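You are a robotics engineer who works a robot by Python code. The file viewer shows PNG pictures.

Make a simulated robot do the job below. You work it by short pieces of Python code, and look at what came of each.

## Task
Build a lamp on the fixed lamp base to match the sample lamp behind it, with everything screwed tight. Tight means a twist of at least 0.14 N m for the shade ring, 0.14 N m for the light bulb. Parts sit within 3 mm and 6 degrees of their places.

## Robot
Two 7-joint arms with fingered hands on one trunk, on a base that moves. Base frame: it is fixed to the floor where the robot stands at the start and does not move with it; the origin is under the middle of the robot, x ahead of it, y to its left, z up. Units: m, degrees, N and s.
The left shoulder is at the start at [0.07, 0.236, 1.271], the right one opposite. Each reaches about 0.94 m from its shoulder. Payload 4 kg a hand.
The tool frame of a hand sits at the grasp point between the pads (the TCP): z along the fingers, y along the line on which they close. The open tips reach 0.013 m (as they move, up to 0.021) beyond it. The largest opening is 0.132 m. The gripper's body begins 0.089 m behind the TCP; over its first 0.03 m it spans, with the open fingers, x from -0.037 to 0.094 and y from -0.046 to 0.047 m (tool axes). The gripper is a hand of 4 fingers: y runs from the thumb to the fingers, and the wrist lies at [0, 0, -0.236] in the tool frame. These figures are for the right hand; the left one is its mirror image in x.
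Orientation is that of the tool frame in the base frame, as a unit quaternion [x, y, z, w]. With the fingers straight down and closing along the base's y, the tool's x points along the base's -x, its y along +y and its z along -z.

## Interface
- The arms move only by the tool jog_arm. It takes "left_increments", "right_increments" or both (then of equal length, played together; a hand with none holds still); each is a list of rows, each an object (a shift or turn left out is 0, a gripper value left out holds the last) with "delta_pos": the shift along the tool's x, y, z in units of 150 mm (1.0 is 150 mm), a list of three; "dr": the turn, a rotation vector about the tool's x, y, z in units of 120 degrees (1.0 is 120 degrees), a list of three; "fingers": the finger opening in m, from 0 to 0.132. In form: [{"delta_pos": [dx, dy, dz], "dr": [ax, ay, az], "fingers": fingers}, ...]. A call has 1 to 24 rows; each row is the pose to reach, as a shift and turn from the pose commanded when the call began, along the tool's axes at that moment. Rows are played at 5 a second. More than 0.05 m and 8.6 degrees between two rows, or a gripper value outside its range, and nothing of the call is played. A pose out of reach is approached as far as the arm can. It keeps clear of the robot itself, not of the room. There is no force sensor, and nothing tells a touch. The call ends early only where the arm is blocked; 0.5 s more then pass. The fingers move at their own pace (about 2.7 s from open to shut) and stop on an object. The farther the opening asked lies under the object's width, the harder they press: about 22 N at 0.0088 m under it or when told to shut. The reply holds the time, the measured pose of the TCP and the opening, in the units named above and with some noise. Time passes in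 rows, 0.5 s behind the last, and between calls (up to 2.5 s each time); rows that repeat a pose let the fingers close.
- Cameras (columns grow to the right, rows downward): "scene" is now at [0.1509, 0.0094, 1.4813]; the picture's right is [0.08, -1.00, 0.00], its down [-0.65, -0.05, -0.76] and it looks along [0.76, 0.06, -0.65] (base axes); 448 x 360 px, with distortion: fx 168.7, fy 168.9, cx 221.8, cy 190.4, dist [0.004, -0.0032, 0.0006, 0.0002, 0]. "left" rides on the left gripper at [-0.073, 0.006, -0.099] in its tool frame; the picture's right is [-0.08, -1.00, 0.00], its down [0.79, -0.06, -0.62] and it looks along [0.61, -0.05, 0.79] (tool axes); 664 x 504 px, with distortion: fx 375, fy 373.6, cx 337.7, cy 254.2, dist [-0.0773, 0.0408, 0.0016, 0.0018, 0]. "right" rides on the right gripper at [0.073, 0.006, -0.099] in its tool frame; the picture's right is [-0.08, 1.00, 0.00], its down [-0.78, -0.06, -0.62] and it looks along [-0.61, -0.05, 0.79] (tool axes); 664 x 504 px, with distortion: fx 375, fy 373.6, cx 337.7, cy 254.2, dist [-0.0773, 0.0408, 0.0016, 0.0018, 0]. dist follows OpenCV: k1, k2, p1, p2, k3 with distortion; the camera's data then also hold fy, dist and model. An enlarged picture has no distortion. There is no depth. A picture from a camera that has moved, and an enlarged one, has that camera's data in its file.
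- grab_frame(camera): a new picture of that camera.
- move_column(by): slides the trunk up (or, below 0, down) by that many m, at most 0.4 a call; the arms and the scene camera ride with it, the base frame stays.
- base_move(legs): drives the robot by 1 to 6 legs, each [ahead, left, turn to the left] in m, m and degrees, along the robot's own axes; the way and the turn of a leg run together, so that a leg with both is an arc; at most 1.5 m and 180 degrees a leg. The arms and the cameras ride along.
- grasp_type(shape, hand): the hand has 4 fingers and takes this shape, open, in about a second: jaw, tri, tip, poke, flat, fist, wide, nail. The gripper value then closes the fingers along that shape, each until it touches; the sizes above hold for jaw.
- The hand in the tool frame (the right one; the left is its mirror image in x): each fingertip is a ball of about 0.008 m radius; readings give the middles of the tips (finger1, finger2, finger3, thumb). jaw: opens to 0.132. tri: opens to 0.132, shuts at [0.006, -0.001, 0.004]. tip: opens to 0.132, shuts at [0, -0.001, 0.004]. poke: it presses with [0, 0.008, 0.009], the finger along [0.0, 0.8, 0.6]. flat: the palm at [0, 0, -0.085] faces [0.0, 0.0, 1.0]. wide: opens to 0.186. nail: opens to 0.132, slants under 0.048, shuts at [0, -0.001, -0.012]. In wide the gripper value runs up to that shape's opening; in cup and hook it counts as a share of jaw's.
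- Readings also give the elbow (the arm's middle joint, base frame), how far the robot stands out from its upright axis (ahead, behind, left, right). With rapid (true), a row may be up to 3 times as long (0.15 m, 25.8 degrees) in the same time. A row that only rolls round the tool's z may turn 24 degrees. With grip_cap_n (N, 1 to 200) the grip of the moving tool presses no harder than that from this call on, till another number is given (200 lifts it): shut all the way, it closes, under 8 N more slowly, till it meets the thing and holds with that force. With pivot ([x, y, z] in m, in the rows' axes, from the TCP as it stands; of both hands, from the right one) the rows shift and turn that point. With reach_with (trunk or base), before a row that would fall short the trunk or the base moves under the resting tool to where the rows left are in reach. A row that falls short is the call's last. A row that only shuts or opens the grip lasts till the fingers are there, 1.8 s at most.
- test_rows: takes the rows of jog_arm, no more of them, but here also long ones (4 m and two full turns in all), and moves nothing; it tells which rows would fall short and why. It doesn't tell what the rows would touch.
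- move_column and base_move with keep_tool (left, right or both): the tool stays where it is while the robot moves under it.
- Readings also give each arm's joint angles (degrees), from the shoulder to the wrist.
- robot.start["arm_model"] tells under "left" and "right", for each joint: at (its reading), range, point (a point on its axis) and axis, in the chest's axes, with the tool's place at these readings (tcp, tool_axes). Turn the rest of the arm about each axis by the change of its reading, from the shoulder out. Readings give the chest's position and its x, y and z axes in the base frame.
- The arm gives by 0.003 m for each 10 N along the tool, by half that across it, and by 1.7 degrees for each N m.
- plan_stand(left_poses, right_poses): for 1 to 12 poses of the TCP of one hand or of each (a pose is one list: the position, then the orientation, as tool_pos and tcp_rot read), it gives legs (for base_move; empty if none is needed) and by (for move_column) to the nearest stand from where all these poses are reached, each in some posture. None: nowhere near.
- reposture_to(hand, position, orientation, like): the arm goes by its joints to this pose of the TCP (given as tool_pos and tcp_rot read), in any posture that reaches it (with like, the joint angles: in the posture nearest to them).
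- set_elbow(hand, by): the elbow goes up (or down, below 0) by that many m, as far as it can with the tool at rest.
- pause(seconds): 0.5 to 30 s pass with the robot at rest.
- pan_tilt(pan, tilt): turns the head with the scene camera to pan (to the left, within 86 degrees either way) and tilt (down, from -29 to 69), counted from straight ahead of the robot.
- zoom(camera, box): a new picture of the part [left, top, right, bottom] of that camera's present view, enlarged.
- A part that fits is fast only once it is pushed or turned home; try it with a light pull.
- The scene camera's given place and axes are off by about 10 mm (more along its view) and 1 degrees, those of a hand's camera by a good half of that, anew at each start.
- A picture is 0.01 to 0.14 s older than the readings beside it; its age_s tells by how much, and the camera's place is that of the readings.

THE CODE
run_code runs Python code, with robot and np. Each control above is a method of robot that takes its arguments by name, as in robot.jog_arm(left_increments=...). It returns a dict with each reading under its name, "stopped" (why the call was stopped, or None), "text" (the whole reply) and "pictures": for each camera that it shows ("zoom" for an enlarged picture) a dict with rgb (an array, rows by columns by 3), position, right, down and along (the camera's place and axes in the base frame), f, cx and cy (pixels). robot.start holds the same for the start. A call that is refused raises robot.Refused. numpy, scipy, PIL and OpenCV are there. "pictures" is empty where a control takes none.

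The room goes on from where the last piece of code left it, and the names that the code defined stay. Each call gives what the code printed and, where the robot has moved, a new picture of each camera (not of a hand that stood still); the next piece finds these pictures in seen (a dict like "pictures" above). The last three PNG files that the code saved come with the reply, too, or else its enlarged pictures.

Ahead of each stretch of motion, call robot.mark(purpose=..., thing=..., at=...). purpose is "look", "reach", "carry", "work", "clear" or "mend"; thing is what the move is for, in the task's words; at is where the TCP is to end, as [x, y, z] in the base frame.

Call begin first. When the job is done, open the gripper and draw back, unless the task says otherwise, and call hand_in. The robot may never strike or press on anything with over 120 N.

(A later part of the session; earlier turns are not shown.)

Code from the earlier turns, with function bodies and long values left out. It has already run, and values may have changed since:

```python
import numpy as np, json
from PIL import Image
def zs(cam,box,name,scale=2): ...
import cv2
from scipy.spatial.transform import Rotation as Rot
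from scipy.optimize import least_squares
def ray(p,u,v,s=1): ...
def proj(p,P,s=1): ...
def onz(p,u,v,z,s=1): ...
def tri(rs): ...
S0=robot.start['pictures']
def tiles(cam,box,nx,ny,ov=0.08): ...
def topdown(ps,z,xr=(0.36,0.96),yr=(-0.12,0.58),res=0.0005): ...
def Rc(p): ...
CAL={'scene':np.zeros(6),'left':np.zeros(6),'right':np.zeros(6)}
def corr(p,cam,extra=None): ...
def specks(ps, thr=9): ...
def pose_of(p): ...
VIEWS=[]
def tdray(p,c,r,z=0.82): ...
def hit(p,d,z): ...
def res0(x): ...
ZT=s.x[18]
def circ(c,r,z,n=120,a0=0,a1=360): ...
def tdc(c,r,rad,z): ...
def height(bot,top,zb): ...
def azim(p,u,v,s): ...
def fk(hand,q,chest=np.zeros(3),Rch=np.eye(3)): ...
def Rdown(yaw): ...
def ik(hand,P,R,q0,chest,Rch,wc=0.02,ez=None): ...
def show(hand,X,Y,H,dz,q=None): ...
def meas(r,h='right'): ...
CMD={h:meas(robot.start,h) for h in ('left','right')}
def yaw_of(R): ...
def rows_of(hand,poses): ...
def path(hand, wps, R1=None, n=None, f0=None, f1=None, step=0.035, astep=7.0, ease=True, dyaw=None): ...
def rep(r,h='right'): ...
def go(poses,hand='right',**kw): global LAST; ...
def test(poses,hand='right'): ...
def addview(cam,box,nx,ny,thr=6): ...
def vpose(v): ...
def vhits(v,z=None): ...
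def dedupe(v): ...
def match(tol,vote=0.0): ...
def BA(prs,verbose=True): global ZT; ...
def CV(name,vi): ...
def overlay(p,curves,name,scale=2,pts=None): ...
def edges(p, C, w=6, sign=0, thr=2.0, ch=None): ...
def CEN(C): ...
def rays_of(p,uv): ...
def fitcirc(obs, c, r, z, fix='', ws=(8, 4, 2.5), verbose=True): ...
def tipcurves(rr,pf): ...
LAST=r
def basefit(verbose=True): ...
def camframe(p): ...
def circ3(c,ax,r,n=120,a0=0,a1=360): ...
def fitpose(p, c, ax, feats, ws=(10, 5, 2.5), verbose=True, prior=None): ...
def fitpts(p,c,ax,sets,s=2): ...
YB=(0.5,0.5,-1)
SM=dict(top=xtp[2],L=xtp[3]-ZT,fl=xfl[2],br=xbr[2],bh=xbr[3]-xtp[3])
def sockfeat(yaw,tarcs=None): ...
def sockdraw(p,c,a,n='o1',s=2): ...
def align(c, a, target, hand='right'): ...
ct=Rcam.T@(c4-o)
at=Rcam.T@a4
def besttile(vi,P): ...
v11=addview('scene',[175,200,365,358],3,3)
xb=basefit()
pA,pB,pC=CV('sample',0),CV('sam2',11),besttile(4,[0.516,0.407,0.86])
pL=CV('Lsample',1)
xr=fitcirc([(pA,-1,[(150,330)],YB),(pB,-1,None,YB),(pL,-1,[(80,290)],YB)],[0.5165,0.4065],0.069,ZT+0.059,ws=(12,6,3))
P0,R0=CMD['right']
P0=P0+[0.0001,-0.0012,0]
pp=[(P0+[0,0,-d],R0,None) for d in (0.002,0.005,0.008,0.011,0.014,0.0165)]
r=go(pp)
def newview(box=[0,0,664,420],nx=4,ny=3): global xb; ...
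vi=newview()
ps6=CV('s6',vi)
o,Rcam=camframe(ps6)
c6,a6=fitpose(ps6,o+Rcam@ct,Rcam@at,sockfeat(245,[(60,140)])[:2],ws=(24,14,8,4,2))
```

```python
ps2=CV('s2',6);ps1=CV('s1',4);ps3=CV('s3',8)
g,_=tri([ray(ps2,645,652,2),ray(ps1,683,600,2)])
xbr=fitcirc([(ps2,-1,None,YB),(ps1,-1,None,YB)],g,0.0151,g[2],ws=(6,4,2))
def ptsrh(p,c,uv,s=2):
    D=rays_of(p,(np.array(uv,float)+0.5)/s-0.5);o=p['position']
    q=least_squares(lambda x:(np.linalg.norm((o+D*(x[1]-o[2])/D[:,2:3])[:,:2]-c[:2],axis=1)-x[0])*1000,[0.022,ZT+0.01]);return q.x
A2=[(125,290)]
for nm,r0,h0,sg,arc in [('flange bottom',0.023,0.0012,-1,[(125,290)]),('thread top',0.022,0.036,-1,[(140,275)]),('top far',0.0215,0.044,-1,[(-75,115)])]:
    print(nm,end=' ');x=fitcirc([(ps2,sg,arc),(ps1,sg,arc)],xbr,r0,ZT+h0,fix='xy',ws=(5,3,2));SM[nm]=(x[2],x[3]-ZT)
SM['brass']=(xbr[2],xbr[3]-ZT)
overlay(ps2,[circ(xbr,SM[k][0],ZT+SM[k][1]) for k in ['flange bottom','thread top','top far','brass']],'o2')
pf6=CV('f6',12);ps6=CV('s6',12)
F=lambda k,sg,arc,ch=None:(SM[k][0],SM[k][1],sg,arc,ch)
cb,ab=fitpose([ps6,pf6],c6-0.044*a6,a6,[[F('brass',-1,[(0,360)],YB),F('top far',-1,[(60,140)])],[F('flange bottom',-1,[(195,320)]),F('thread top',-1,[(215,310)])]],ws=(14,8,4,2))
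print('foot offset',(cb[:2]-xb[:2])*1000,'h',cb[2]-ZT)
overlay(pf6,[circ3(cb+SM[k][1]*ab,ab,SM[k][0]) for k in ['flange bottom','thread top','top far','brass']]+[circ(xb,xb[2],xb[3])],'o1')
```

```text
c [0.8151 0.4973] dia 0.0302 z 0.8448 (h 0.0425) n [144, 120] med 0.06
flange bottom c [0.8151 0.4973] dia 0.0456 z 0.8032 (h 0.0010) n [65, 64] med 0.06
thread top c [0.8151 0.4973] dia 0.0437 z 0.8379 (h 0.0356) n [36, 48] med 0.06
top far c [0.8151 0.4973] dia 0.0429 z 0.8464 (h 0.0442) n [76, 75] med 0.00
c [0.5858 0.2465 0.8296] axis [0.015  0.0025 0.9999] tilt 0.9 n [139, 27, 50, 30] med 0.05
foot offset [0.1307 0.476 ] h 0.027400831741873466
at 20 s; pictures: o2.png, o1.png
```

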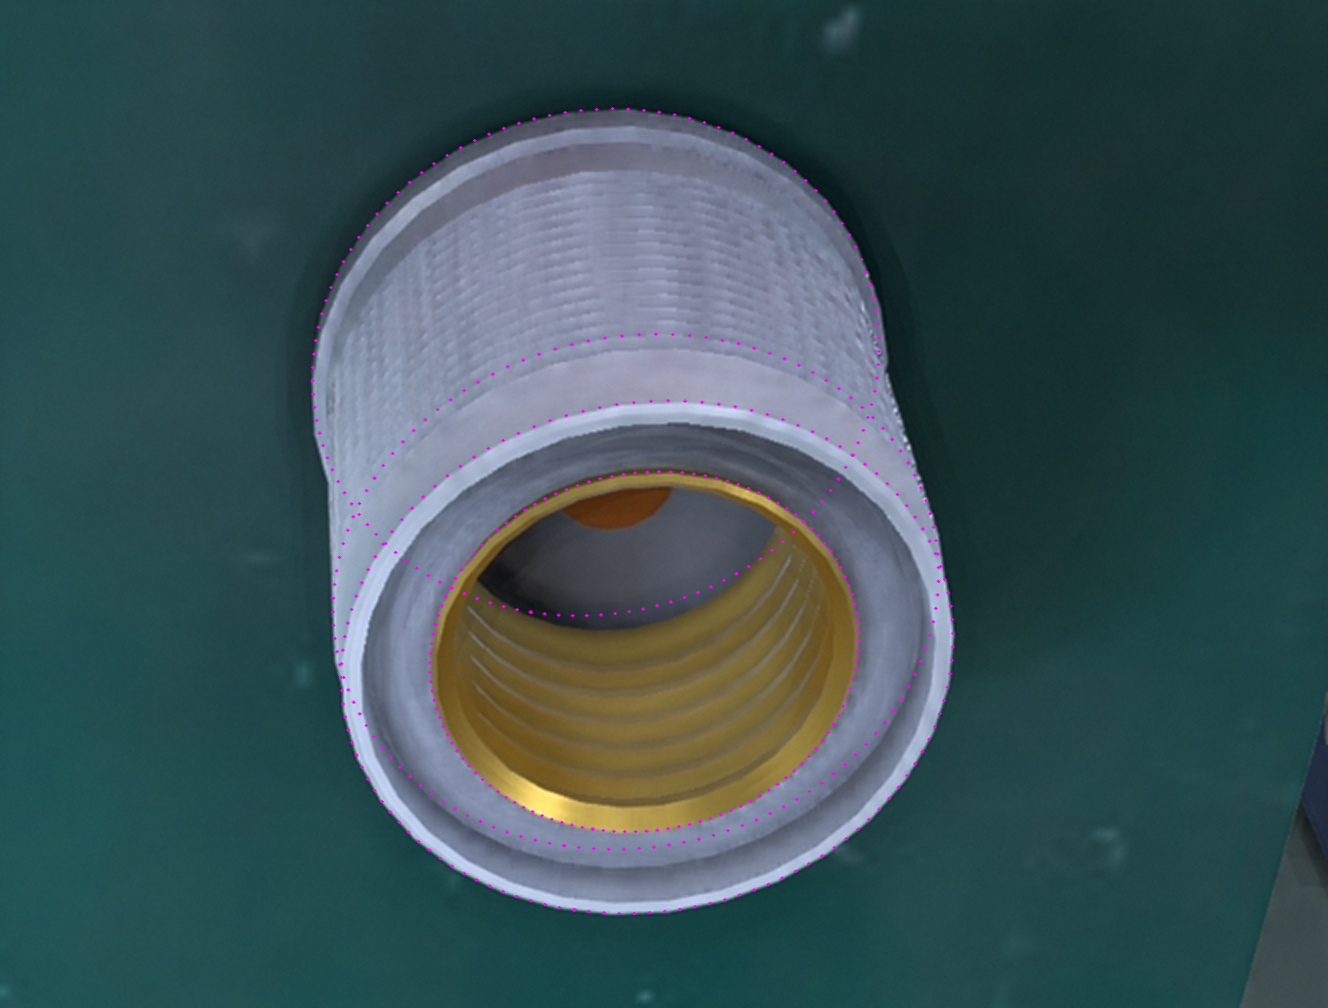

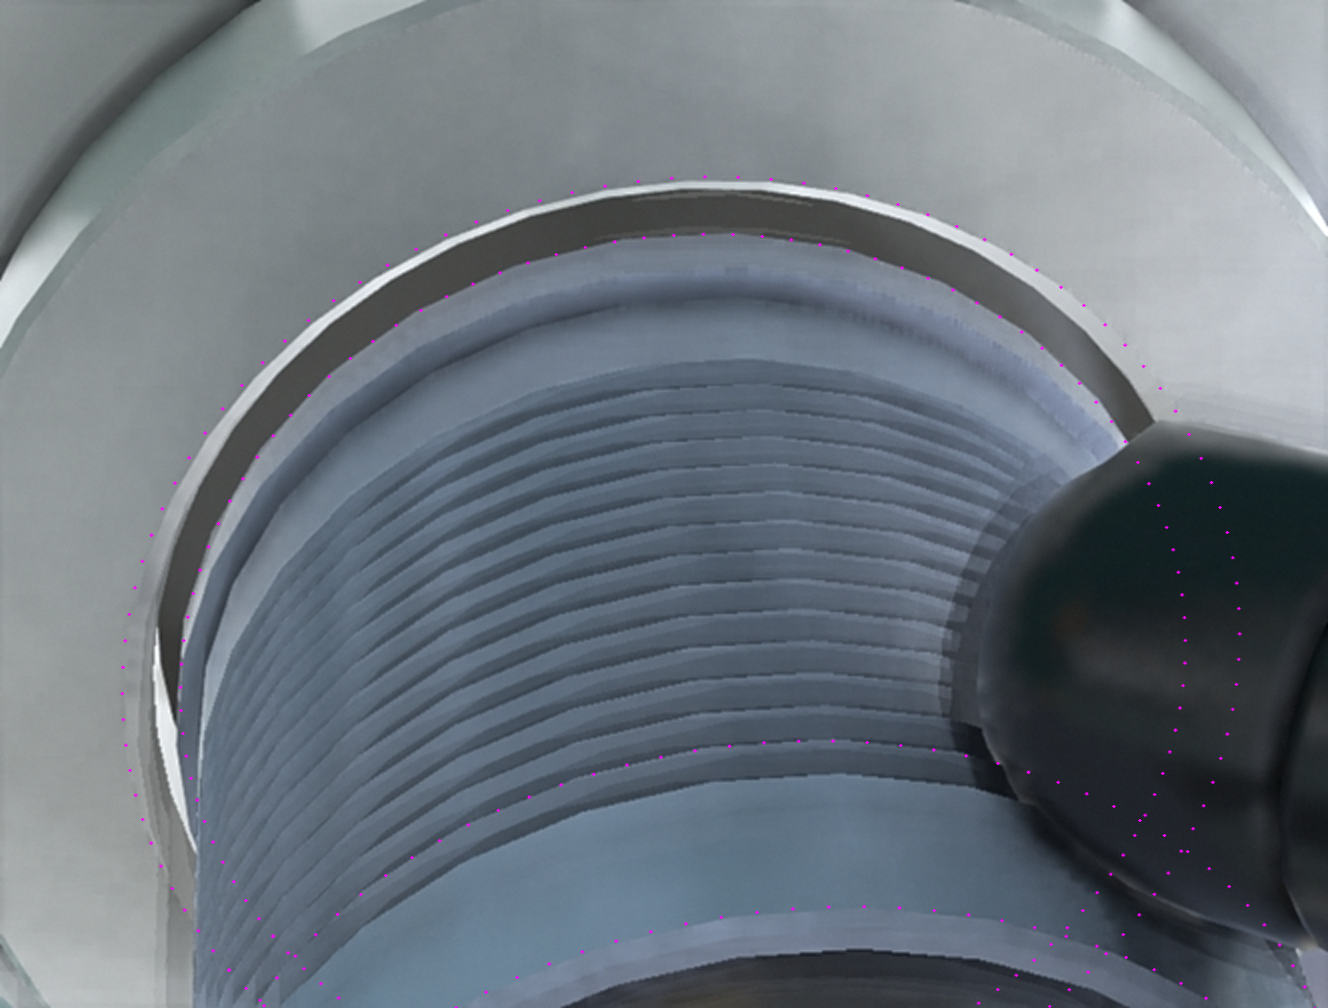

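```python
pb1,pb2,pb0=CV('b1',4),CV('b2',5),CV('base',0);ps4=CV('s4',9);ps5=CV('s5',10)
pb7=besttile(7,[0.5857,0.246,0.83])
print('chamfer top');xc=fitcirc([(pb1,1),(pb2,1),(pb0,1),(ps5,0,[(170,200)]),(ps6,0,[(170,200)]),(pf6,-1,[(215,290)])],xb,0.025,ZT+0.0288,ws=(3,2))
print('top outer');xo=fitcirc([(pb1,-1),(pb2,-1),(pb0,-1),(ps5,-1,[(200,330)]),(ps6,-1,[(200,330)]),(ps4,-1,[(200,330)])],xc,0.0335,xc[3],ws=(3,2))
print('bottom outer');xq=fitcirc([(pb2,-1,[(100,230)]),(pb0,-1,[(140,260)]),(ps5,-1,[(190,300)]),(ps6,-1,[(190,300)])],xc,0.047,ZT,ws=(8,4,2),fix='z')
for a,b,c in [((565,551),(364,301),(403,325)),((741,577),(454,295),(513,361)),((737,626),(452,277),(515,338))]:
    pass
for nm,a,b,c in [('near right',(565,551),(454,294),(512,363)),('near left',(739,580),(364,300),(403,324)),('far left',(736,627),(367,281),(410,299)),('far right',(564,597),(452,277),(515,338))]:
    P,e=tri([ray(pb1,*a,2),ray(pb0,*b,2),ray(pb2,*c,2)]);print(nm,P,P[2]-ZT,e)
cs=[circ(xc,xc[2],xc[3],70),circ(xc,0.0238,xc[3]-0.0012,70),circ(xc,0.0238,ZT+0.0215,70),circ(xo,xo[2],xo[3],70)]
zz=lambda p,n,s:overlay(p,cs,n,s)
zz(pb0,'o2',3);zz(pb1,'o3',2);zz(ps6,'o1',2)
```

```text
chamfer top
c [0.5856 0.2461] dia 0.0503 z 0.8319 (h 0.0297) n [141, 129, 140, 10, 6, 9] med 0.06
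top outer
c [0.5854 0.2461] dia 0.0677 z 0.8315 (h 0.0293) n [135, 143, 138, 27, 31, 24] med 0.09
bottom outer
c [0.5854 0.246 ] dia 0.0918 z 0.8022 (h 0.0000) n [42, 48, 2, 2] med 0.02
near right [0.5859 0.2359 0.8275] 0.025254933003706848 [np.float64(0.0007), np.float64(0.0004), np.float64(0.0004)]
near left [0.5822 0.2555 0.8285] 0.026261742413673184 [np.float64(0.0004), np.float64(0.0001), np.float64(0.0004)]
far left [0.5868 0.256  0.8291] 0.026882462610666957 [np.float64(0.0004), np.float64(0.0001), np.float64(0.0004)]
far right [0.5899 0.2368 0.8288] 0.02654319782939074 [np.float64(0.0002), np.float64(0.0001), np.float64(0.0003)]
at 20 s; pictures: o2.png, o3.png, o1.png
```

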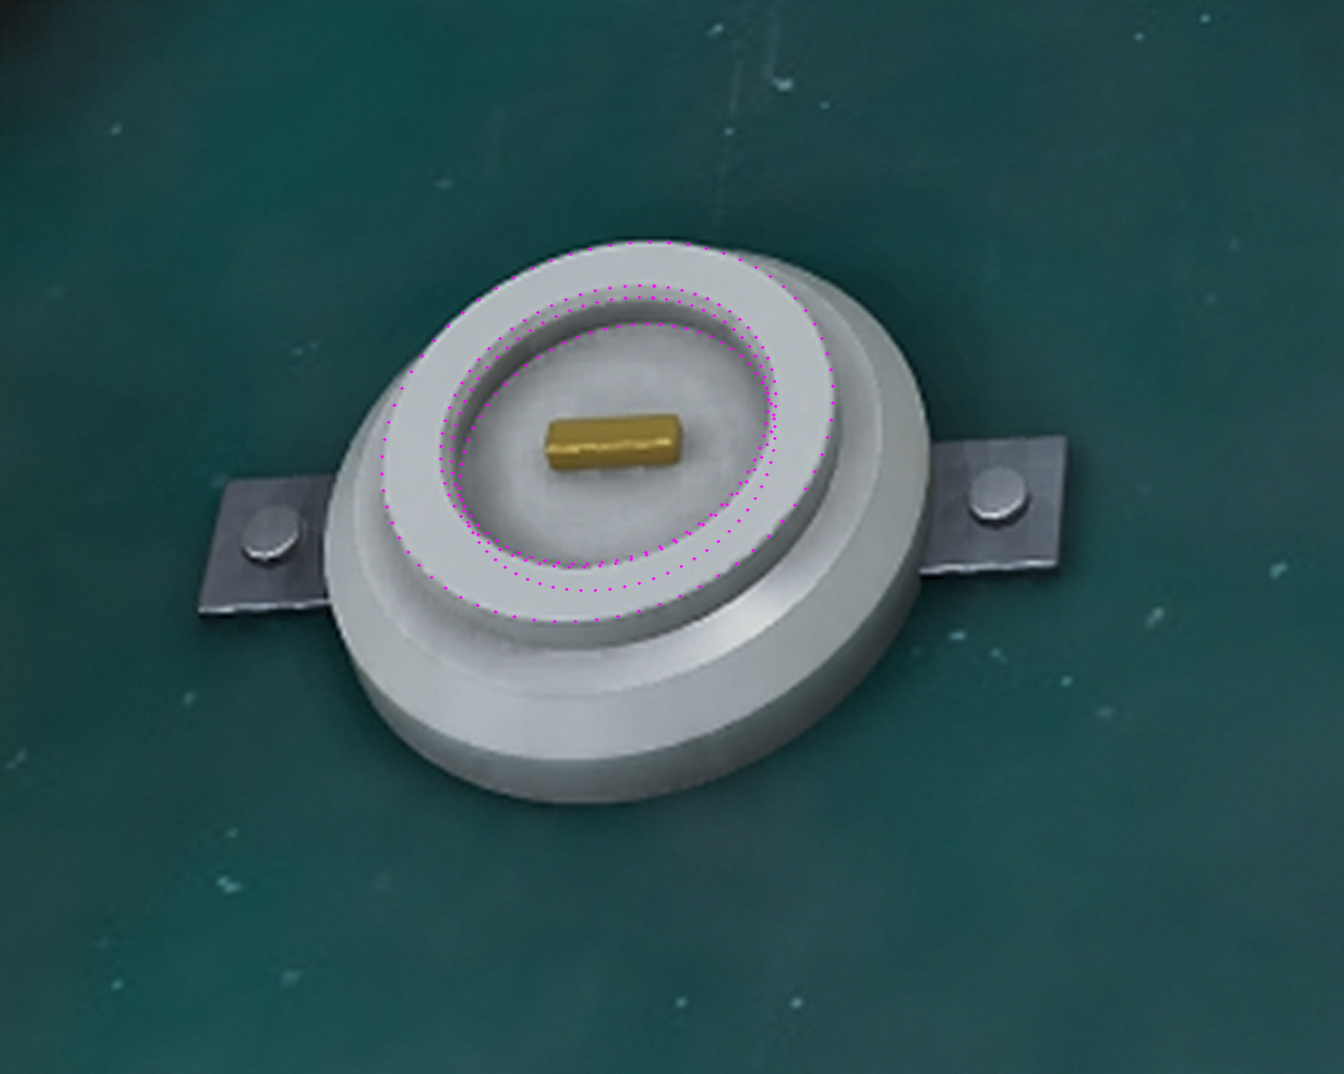

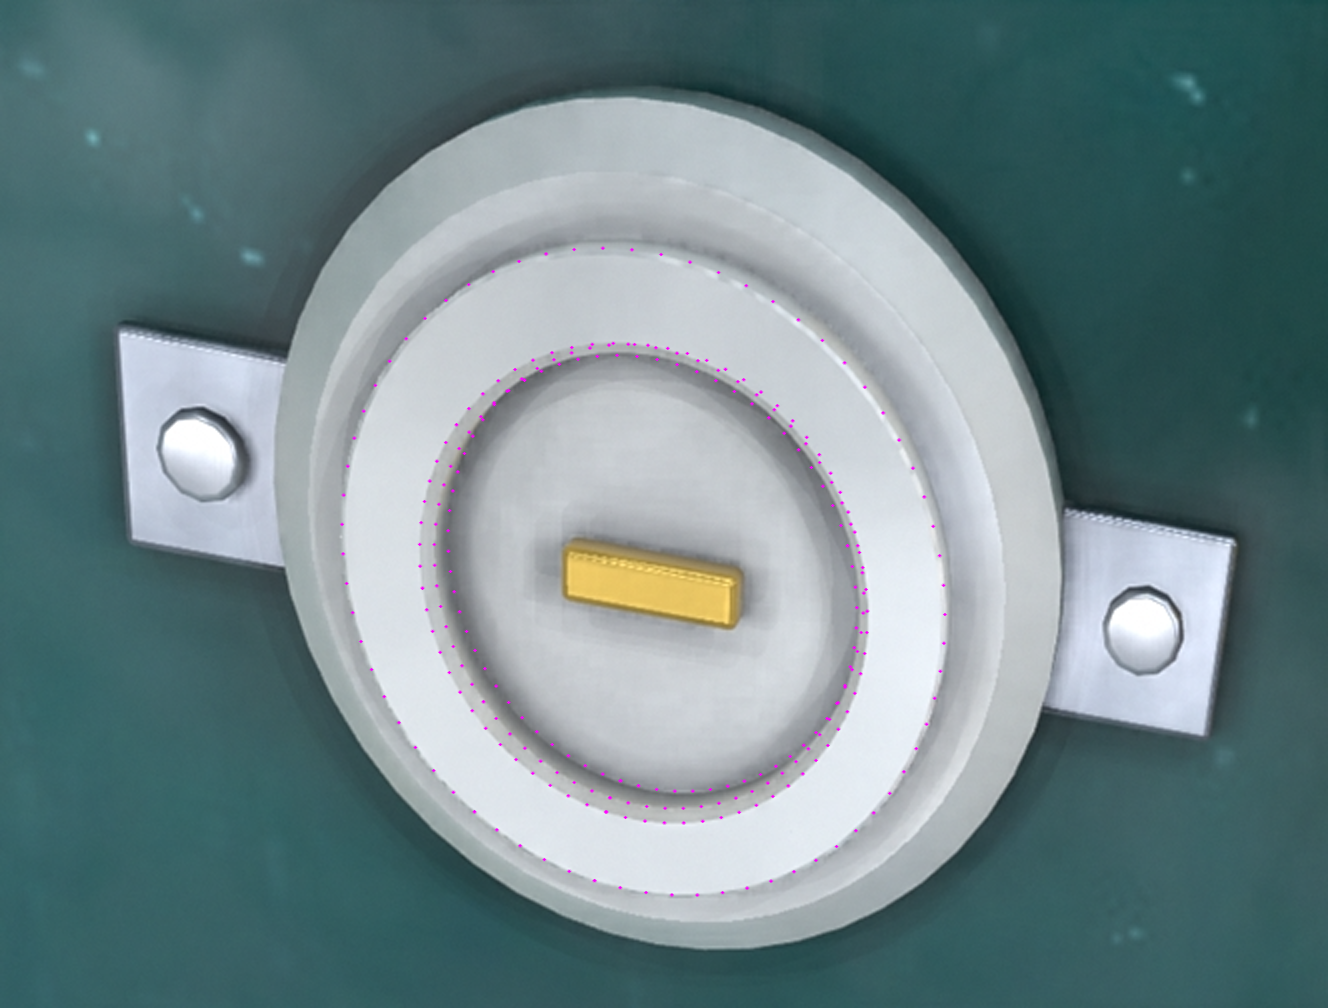

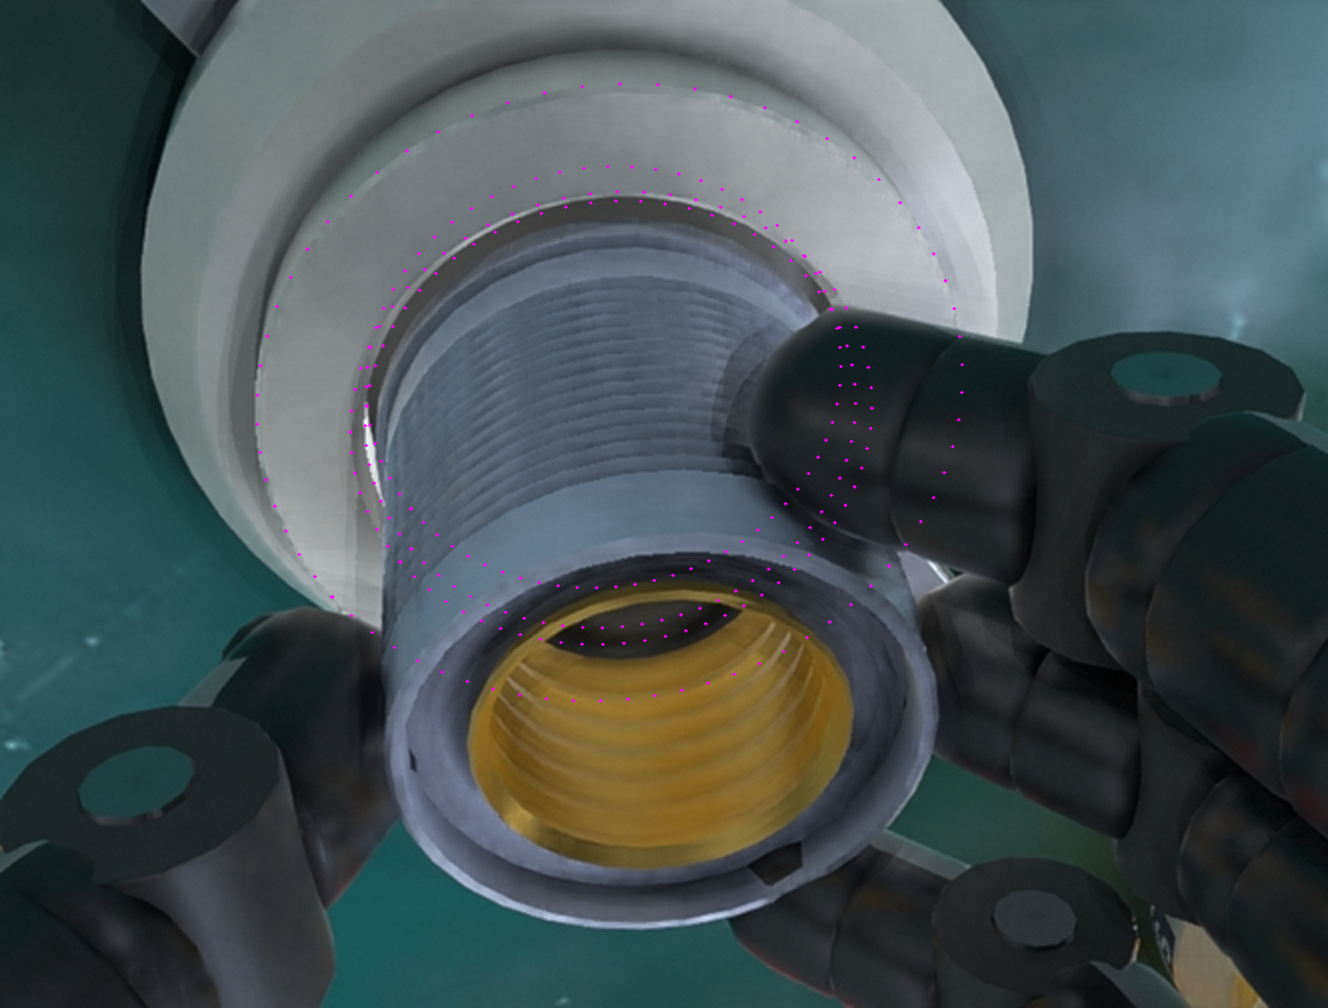

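```python
# nominal camera mount, averaged over the readings so far
P,R=meas(robot.start);RM=R.T@Rc(S0['right']);TM=np.array([0.073,0.006,-0.099])
al=np.array([-0.073,-0.006,0.099-0.004]);print(RM)
def tcp_true(vi):
    v=VIEWS[vi];c=CAL['right'];q=vpose(v);Rn=Rc(q)@Rot.from_rotvec(c[3:]).as_matrix().T;o=q['position']-Rn@c[:3];Rt=Rn@RM.T
    return o-Rt@TM,Rt
Pt,Rt=tcp_true(12);print(Pt,meas(LAST)[0],CMD['right'][0],tcp_true(10)[0])
def twist(P0,R0,piv,ang,dz=0):
    dR=Rot.from_euler('z',ang,degrees=True).as_matrix();return piv+dR@(P0-piv)+[0,0,dz],dR@R0
P0,R0=CMD['right'];P0=P0+[0.0004,0.0005,0.0045];piv=P0+(cb-Pt)
for sg in (-1,1):
    print(test([twist(P0,R0,piv,sg*a)+(None,) for a in range(8,185,8)]))
```

```text
[[-0.0755 -0.7854 -0.6143]
 [ 0.9971 -0.0604 -0.0453]
 [-0.0015 -0.616   0.7877]]
[0.5872 0.2468 0.8671] [0.5874 0.2472 0.8677] [0.5856 0.2461 0.8603] [0.5864 0.247  0.8754]
right hand would fall short: row 14, 15, 16, 17, 18, 19, 20, 21, 22, 23 (row 14: joint 4, 5, 7 at its end (1 is at the shoulder); short by 0.002 m and 10.0 degrees; another posture of the arm reaches the last pose; with reach_with the robot looks for a place from which the rows are in reach)
right fingertips at the last pose, as now bent (base frame): [[0.608, 0.259, 0.858], [0.606, 0.234, 0.862], [0.582, 0.221, 0.863], [0.559, 0.26, 0.858]]
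right hand would fall short: row 23 (row 23: joint 4, 5, 7 at its end (1 is at the shoulder); short by 0.001 m and 75.0 degrees; another posture of the arm reaches the last pose; with reach_with the robot looks for a place from which the rows are in reach)
right fingertips at the last pose, as now bent (base frame): [[0.606, 0.262, 0.858], [0.607, 0.237, 0.862], [0.586, 0.221, 0.863], [0.557, 0.256, 0.858]]
at 20 s; pictures: scene
```

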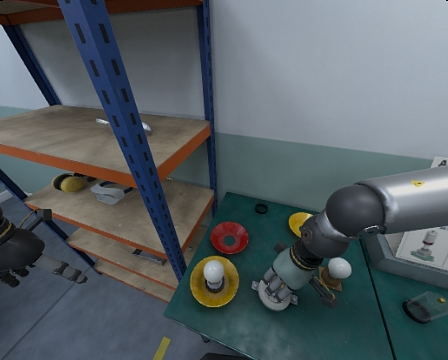

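```python
TW=(P0.copy(),R0.copy(),piv.copy())
pp=[twist(P0,R0,piv,-a)+(None,) for a in (2,8,16,24,32)]
robot.mark(purpose='work',thing='lamp socket (turn it home in the lamp base)',at=[float(x) for x in pp[-1][0]])
r=go(pp);print(r['right_fingertips'])
def sockpose(vi,c0,a0,yaw,name):
    zs('right',[220,70,470,315],name);p=CV(name,vi)
    c,a=fitpose(p,c0,a0,[F('brass',-1,[(0,360)],YB),F('top far',-1,[(yaw-185,yaw-105)]),F('thread top',-1,[(yaw-30,yaw+60)])],ws=(20,10,5,2))
    overlay(p,[circ3(c+SM[k][1]*a,a,SM[k][0]) for k in ['flange bottom','thread top','top far','brass']]+[circ(xb,xb[2],xb[3])],'o1')
    print('foot offset',(c[:2]-xb[:2])*1000,'h %.4f'%(c[2]-ZT));return c,a
vi=newview();Pt2,Rt2=tcp_true(vi);print('tcp',Pt2,'was',Pt)
c7,a7=sockpose(vi,Pt2+Rt2@Rt.T@(cb-Pt),Rt2@Rt.T@ab,213,'s7')
```

```text
t 21.8 stopped None P [0.5877 0.247  0.8681] err [1.7792 1.2319 3.276 ] yaw -147.5 z [ 0.0494  0.1497 -0.9875] gap 0.0301 q [123.0, 35.6, -120.0, 143.8, -58.1, 0.9, 93.5] elbow [0.6764, -0.0317, 1.2975]
[[0.0226, 0.0158, 0.0048], [-0.0006, 0.0266, 0.0049], [-0.0237, 0.0115, 0.0049], [0.0003, -0.028, 0.003]]
right 105 specks; view 13
view 13 extra [-0.86  0.07  0.4   0.4  -0.2  -0.12] matches 189 ZT 0.8027 base [0.5856 0.2461] cal [-2.5  1.1  1.1 -5.7  8.   6.6]
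tcp [0.5869 0.2464 0.8676] was [0.5872 0.2468 0.8671]
s7 751.9 317.5 380.8 (504, 664, 3)
c [0.5867 0.248  0.8296] axis [-0.0079 -0.0176  0.9998] tilt 1.1 n [120, 26, 27] med 0.04
foot offset [1.0689 1.9266] h 0.0269
at 22 s; pictures: scene, right, s7.png, o1.png
```

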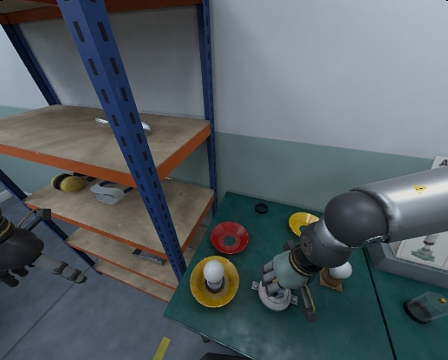

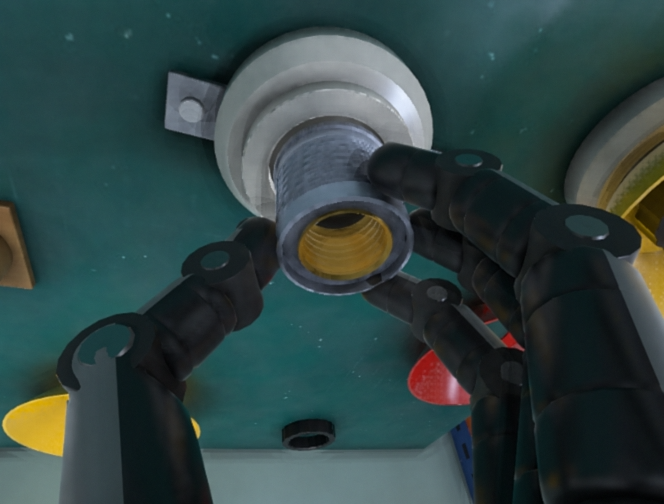

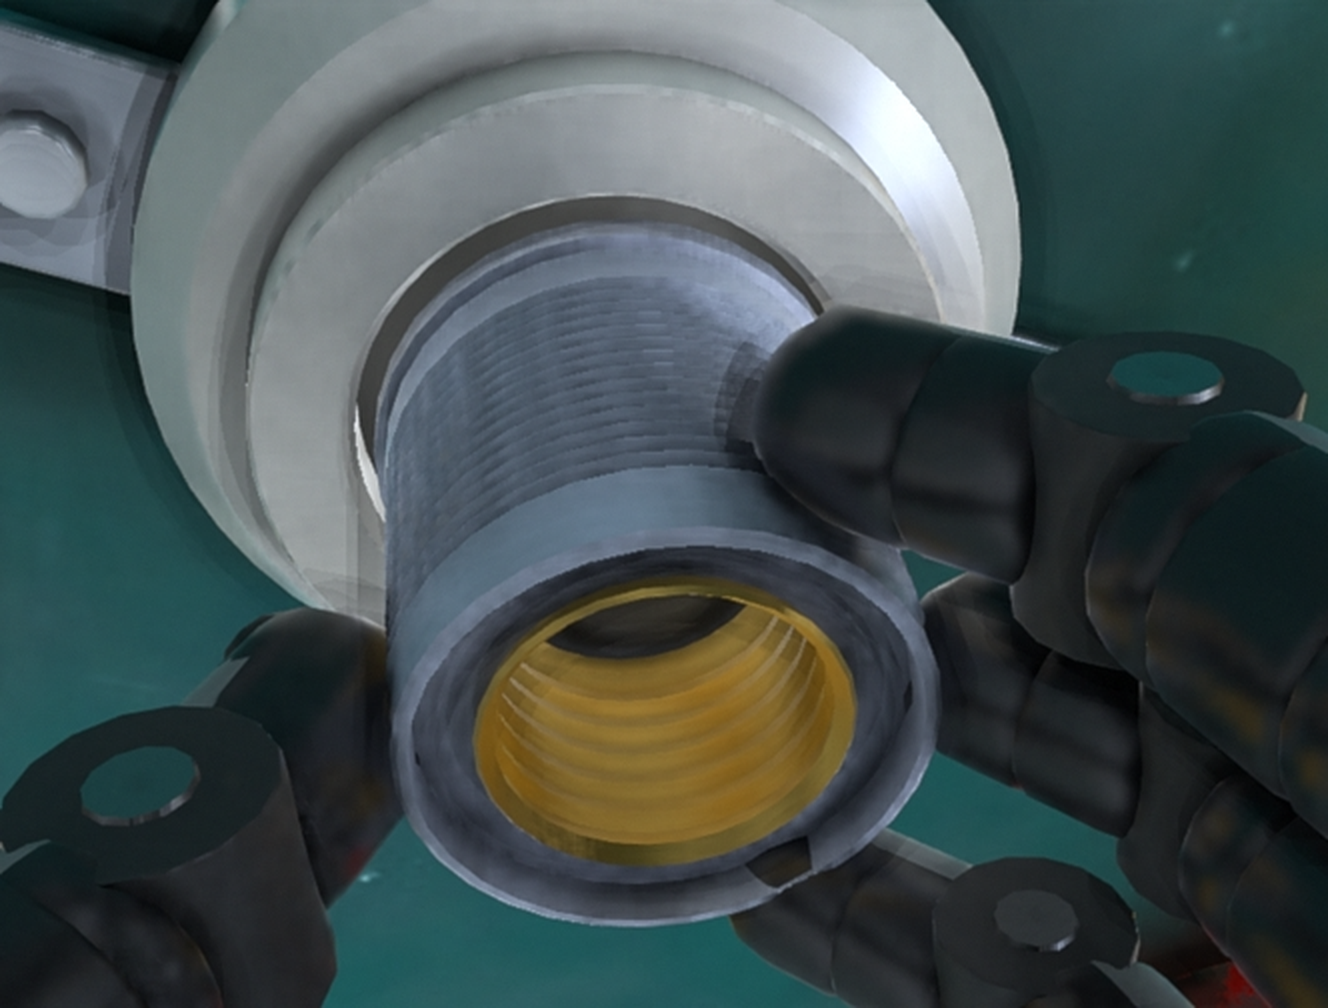

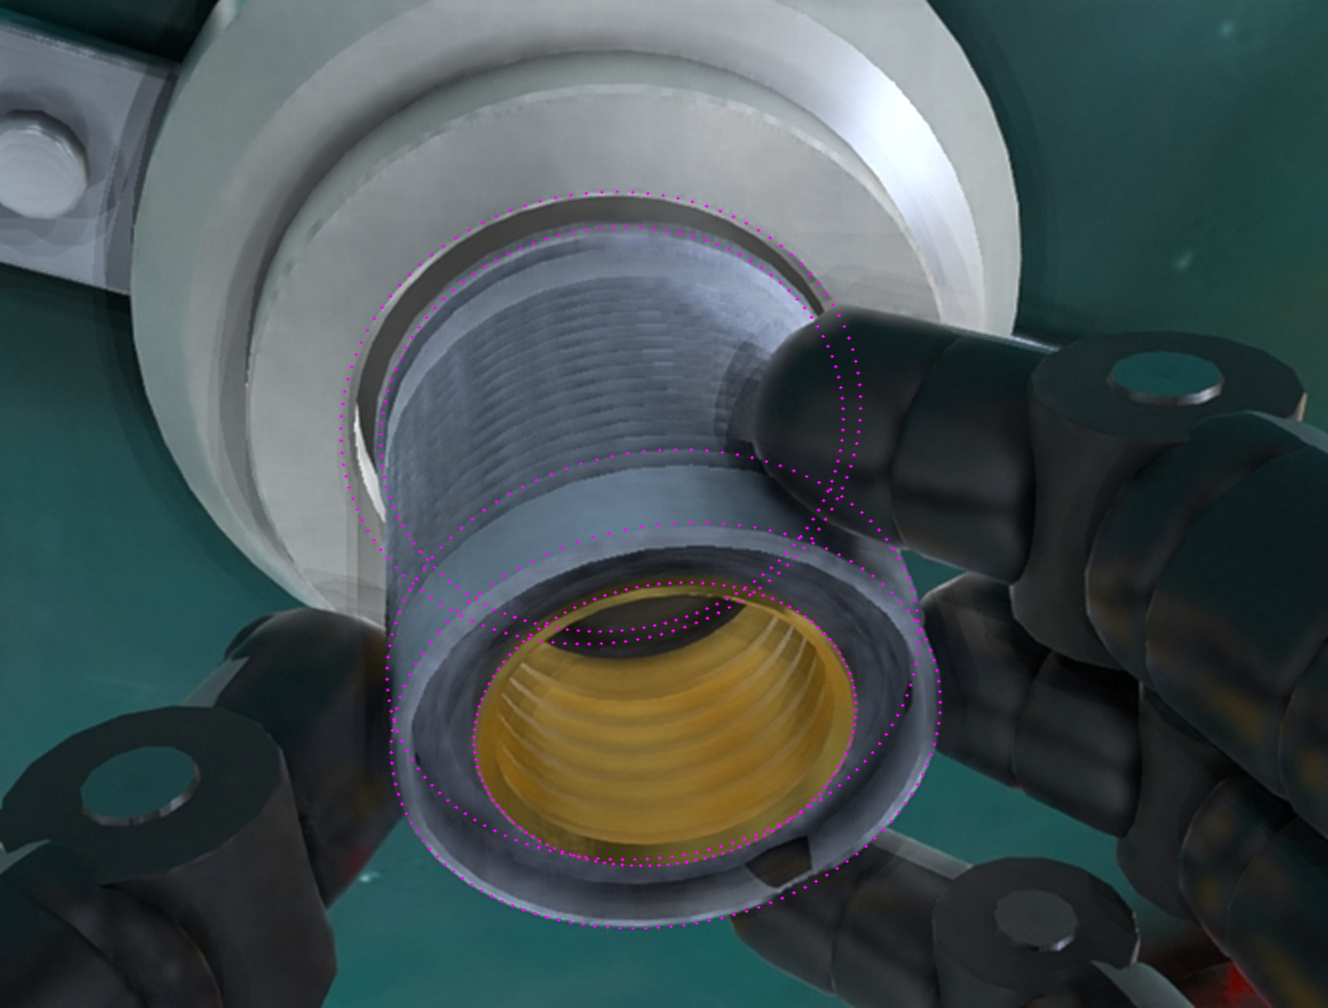

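```python
P0,R0=CMD['right']
PARK=np.array([0.715,0.275]);d=np.r_[PARK-xb[:2],0]
pp=path('right',[P0+[0,0,0.022],P0+0.25*d+[0,0,0.034],P0+0.8*d+[0,0,0.02],P0+d+[0,0,-0.012]],n=9)
print(test(pp))
robot.mark(purpose='mend',thing='lamp socket (does not go home; lift it off the brass piece)',at=[float(x) for x in pp[-1][0]])
r=go(pp);print(r['right_fingertips'])
vs=addview('scene',[175,200,365,358],3,3);dedupe(vs);vsi=len(VIEWS)-1;vi=newview()
zs('scene',[253,275,297,312],'b3');pb3=CV('b3',vsi)
def barbox(c,ang,z,L=0.02,W=0.0055):
    u=np.array([np.cos(np.radians(ang)),np.sin(np.radians(ang))]);w=np.array([-u[1],u[0]]);t=np.linspace(-1,1,15)
    pts=np.concatenate([c+np.outer(t,u)*L/2+w*W/2,c+np.outer(t,u)*L/2-w*W/2,c+np.outer(t[::3],w)*W/2+u*L/2,c+np.outer(t[::3],w)*W/2-u*L/2]);return np.c_[pts,np.full(len(pts),z)]
overlay(pb3,[barbox(np.array([0.5861,0.2461]),99,ZT+0.0265)],'o1',3)
overlay(CV('b2',5),[barbox(np.array([0.5861,0.2461]),99,ZT+0.0265)],'o2',3)
```

```text
every row is in reach
right fingertips at the last pose, as now bent (base frame): [[0.687, 0.277, 0.846], [0.701, 0.299, 0.85], [0.728, 0.298, 0.851], [0.731, 0.253, 0.847]]
t 24.2 stopped None P [0.7163 0.2755 0.8519] err [ 0.9802  0.7952 -0.924 ] yaw -147.5 z [ 0.0461  0.1467 -0.9881] gap 0.0296 q [117.4, 36.5, -123.6, 119.2, -57.5, 6.8, 69.9] elbow [0.6838, -0.0306, 1.274]
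[[0.0226, 0.0158, 0.0048], [-0.0006, 0.0266, 0.0049], [-0.0237, 0.0115, 0.0049], [0.0003, -0.028, 0.003]]
scene 328 specks; view 14
right 47 specks; view 15
view 15 extra [ 0.95  0.64 -0.12  0.23  0.04 -0.01] matches 68 ZT 0.8016 base [0.5855 0.246 ] cal [-2.5  0.4  1.9 -5.6  7.8  6.8]
b3 1639.2 -292.2 -818.9 (358, 448, 3)
at 24 s; pictures: scene, right, b3.png, o1.png, o2.png
```

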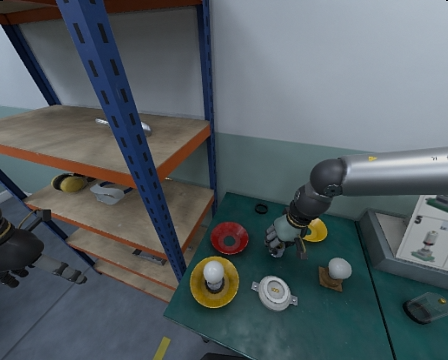

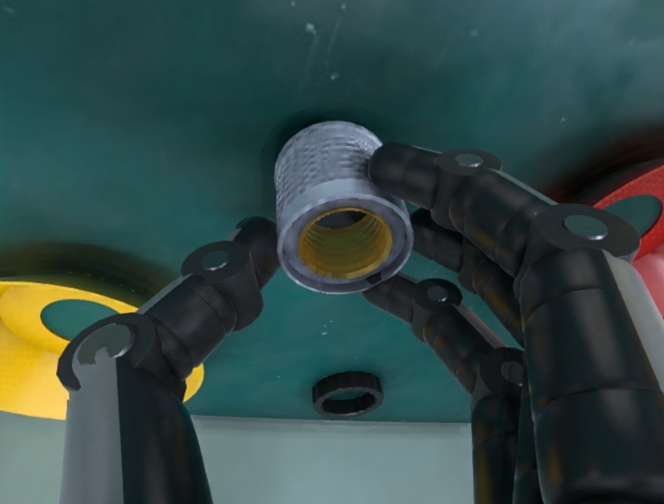

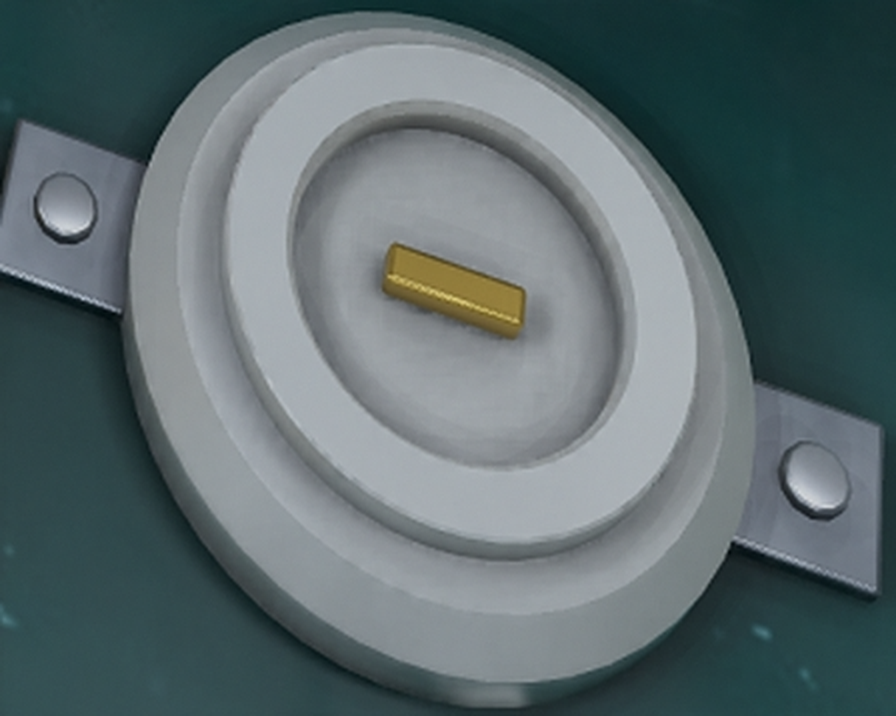

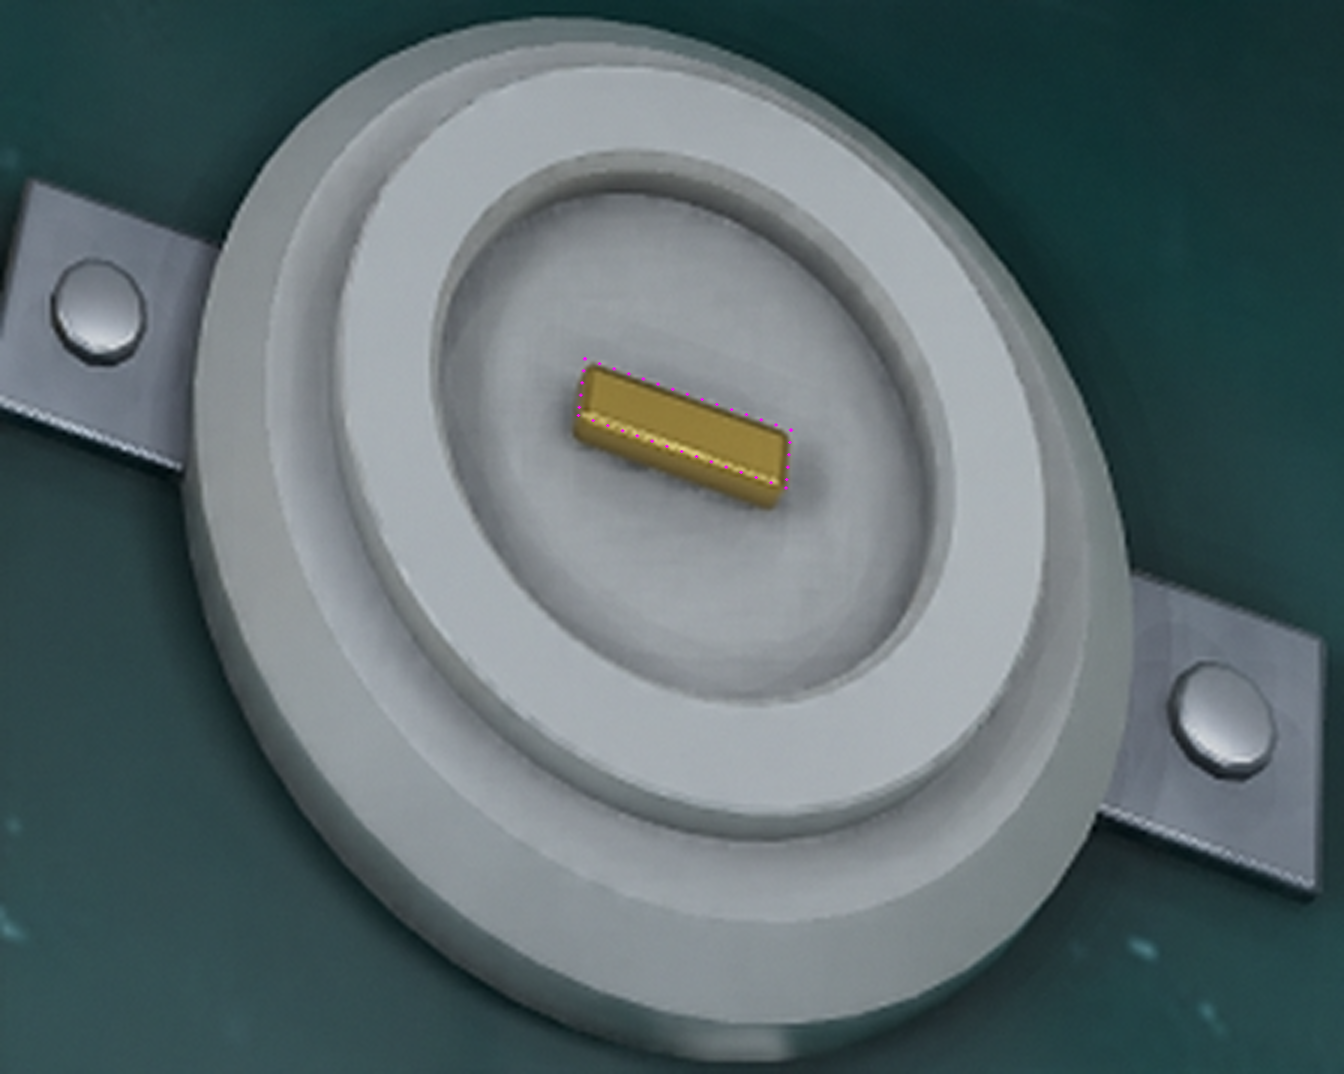

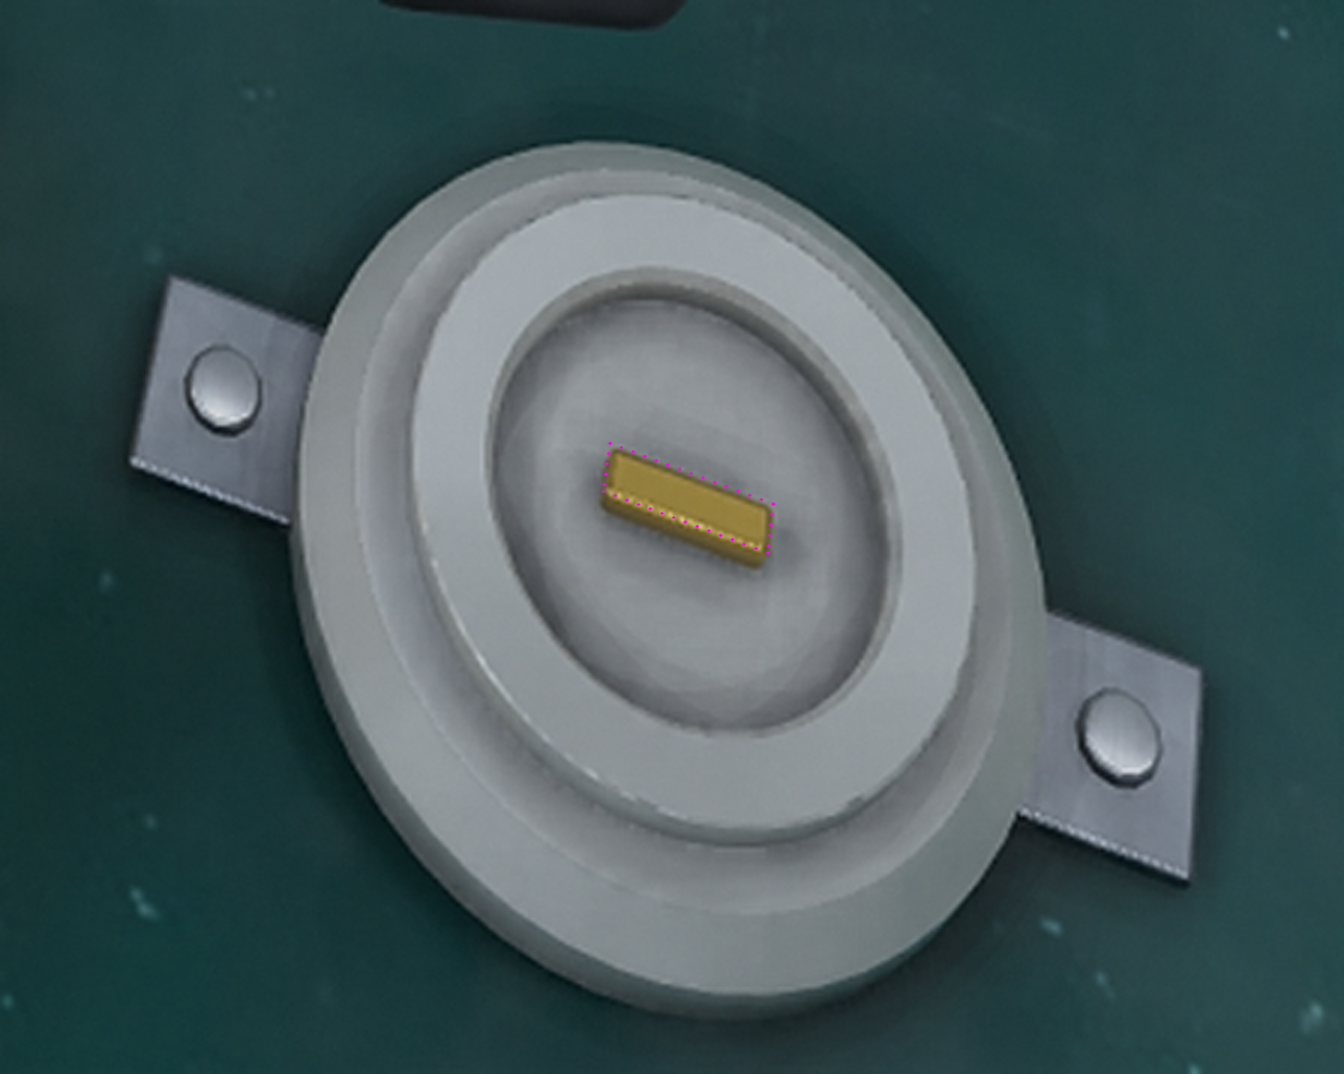

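```python
def patch(p,c,z,half=0.03,res=0.0001):
    xs_=np.arange(half,-half,-res);X,Y=np.meshgrid(c[0]+xs_,c[1]+xs_,indexing='ij');P=np.stack([X.ravel(),Y.ravel(),np.full(X.size,z)],1)
    uv=proj(p,P).reshape(X.shape+(2,)).astype(np.float32);return cv2.remap(p['rgb'],uv[...,0],uv[...,1],cv2.INTER_CUBIC)
c=np.array([0.5858,0.246]);ims=[]
for nm,p in [('v0',CV('base',0)),('v4',CV('b1',4)),('v5',CV('b2',5)),('v7',besttile(7,[*c,0.83])),('v14',besttile(14,[*c,0.83])),('b3',pb3)]:
    im=patch(p,c,ZT+0.0265);ims.append(im)
    y=im.astype(float)@np.array(YB);m=np.clip((y-np.median(y))/(np.percentile(y,99)-np.median(y)),0,1);m=(m>0.45).astype(np.uint8)
    M_=cv2.moments(m);print(nm,'centre mm',(300-M_['m01']/M_['m00'])*0.1,(300-M_['m10']/M_['m00'])*0.1,'ang',np.degrees(0.5*np.arctan2(2*M_['mu11'],M_['mu20']-M_['mu02'])),'area',M_['m00']*0.01)
Image.fromarray(np.vstack([np.hstack(ims[:3]),np.hstack(ims[3:])])).resize((1350,900)).save('o1.png')
t1,_=tri([ray(CV('base',0),666,327,2),ray(CV('b1',4),200,455,2)]);t2,_=tri([ray(CV('base',0),181,353,2),ray(CV('b1',4),1143,632,2)]);print(t1,t2,(t1+t2)/2,np.degrees(np.arctan2(*(t2-t1)[[1,0]])))
```

```text
v0 centre mm -1.4697956867196353 -0.47563564131668845 ang -6.751113847996922 area 176.20000000000002
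v4 centre mm -0.5254165630440184 0.12840089529967713 ang -8.932088593224327 area 120.63
v5 centre mm -0.7450867484295544 -0.07028866287765255 ang -8.920765523653081 area 133.72
v7 centre mm -0.817169918814983 0.11822389972938369 ang -9.212669393031126 area 140.42000000000002
v14 centre mm -0.8369173577352002 0.10041464112096038 ang -9.138884179969217 area 139.88
b3 centre mm -1.016496775535677 0.031169821787671026 ang -9.166821901808627 area 144.21
[0.5939 0.1905 0.8074] [0.5772 0.3014 0.808 ] [0.5855 0.2459 0.8077] 98.57040226966744
at 24 s; pictures: o1.png
```

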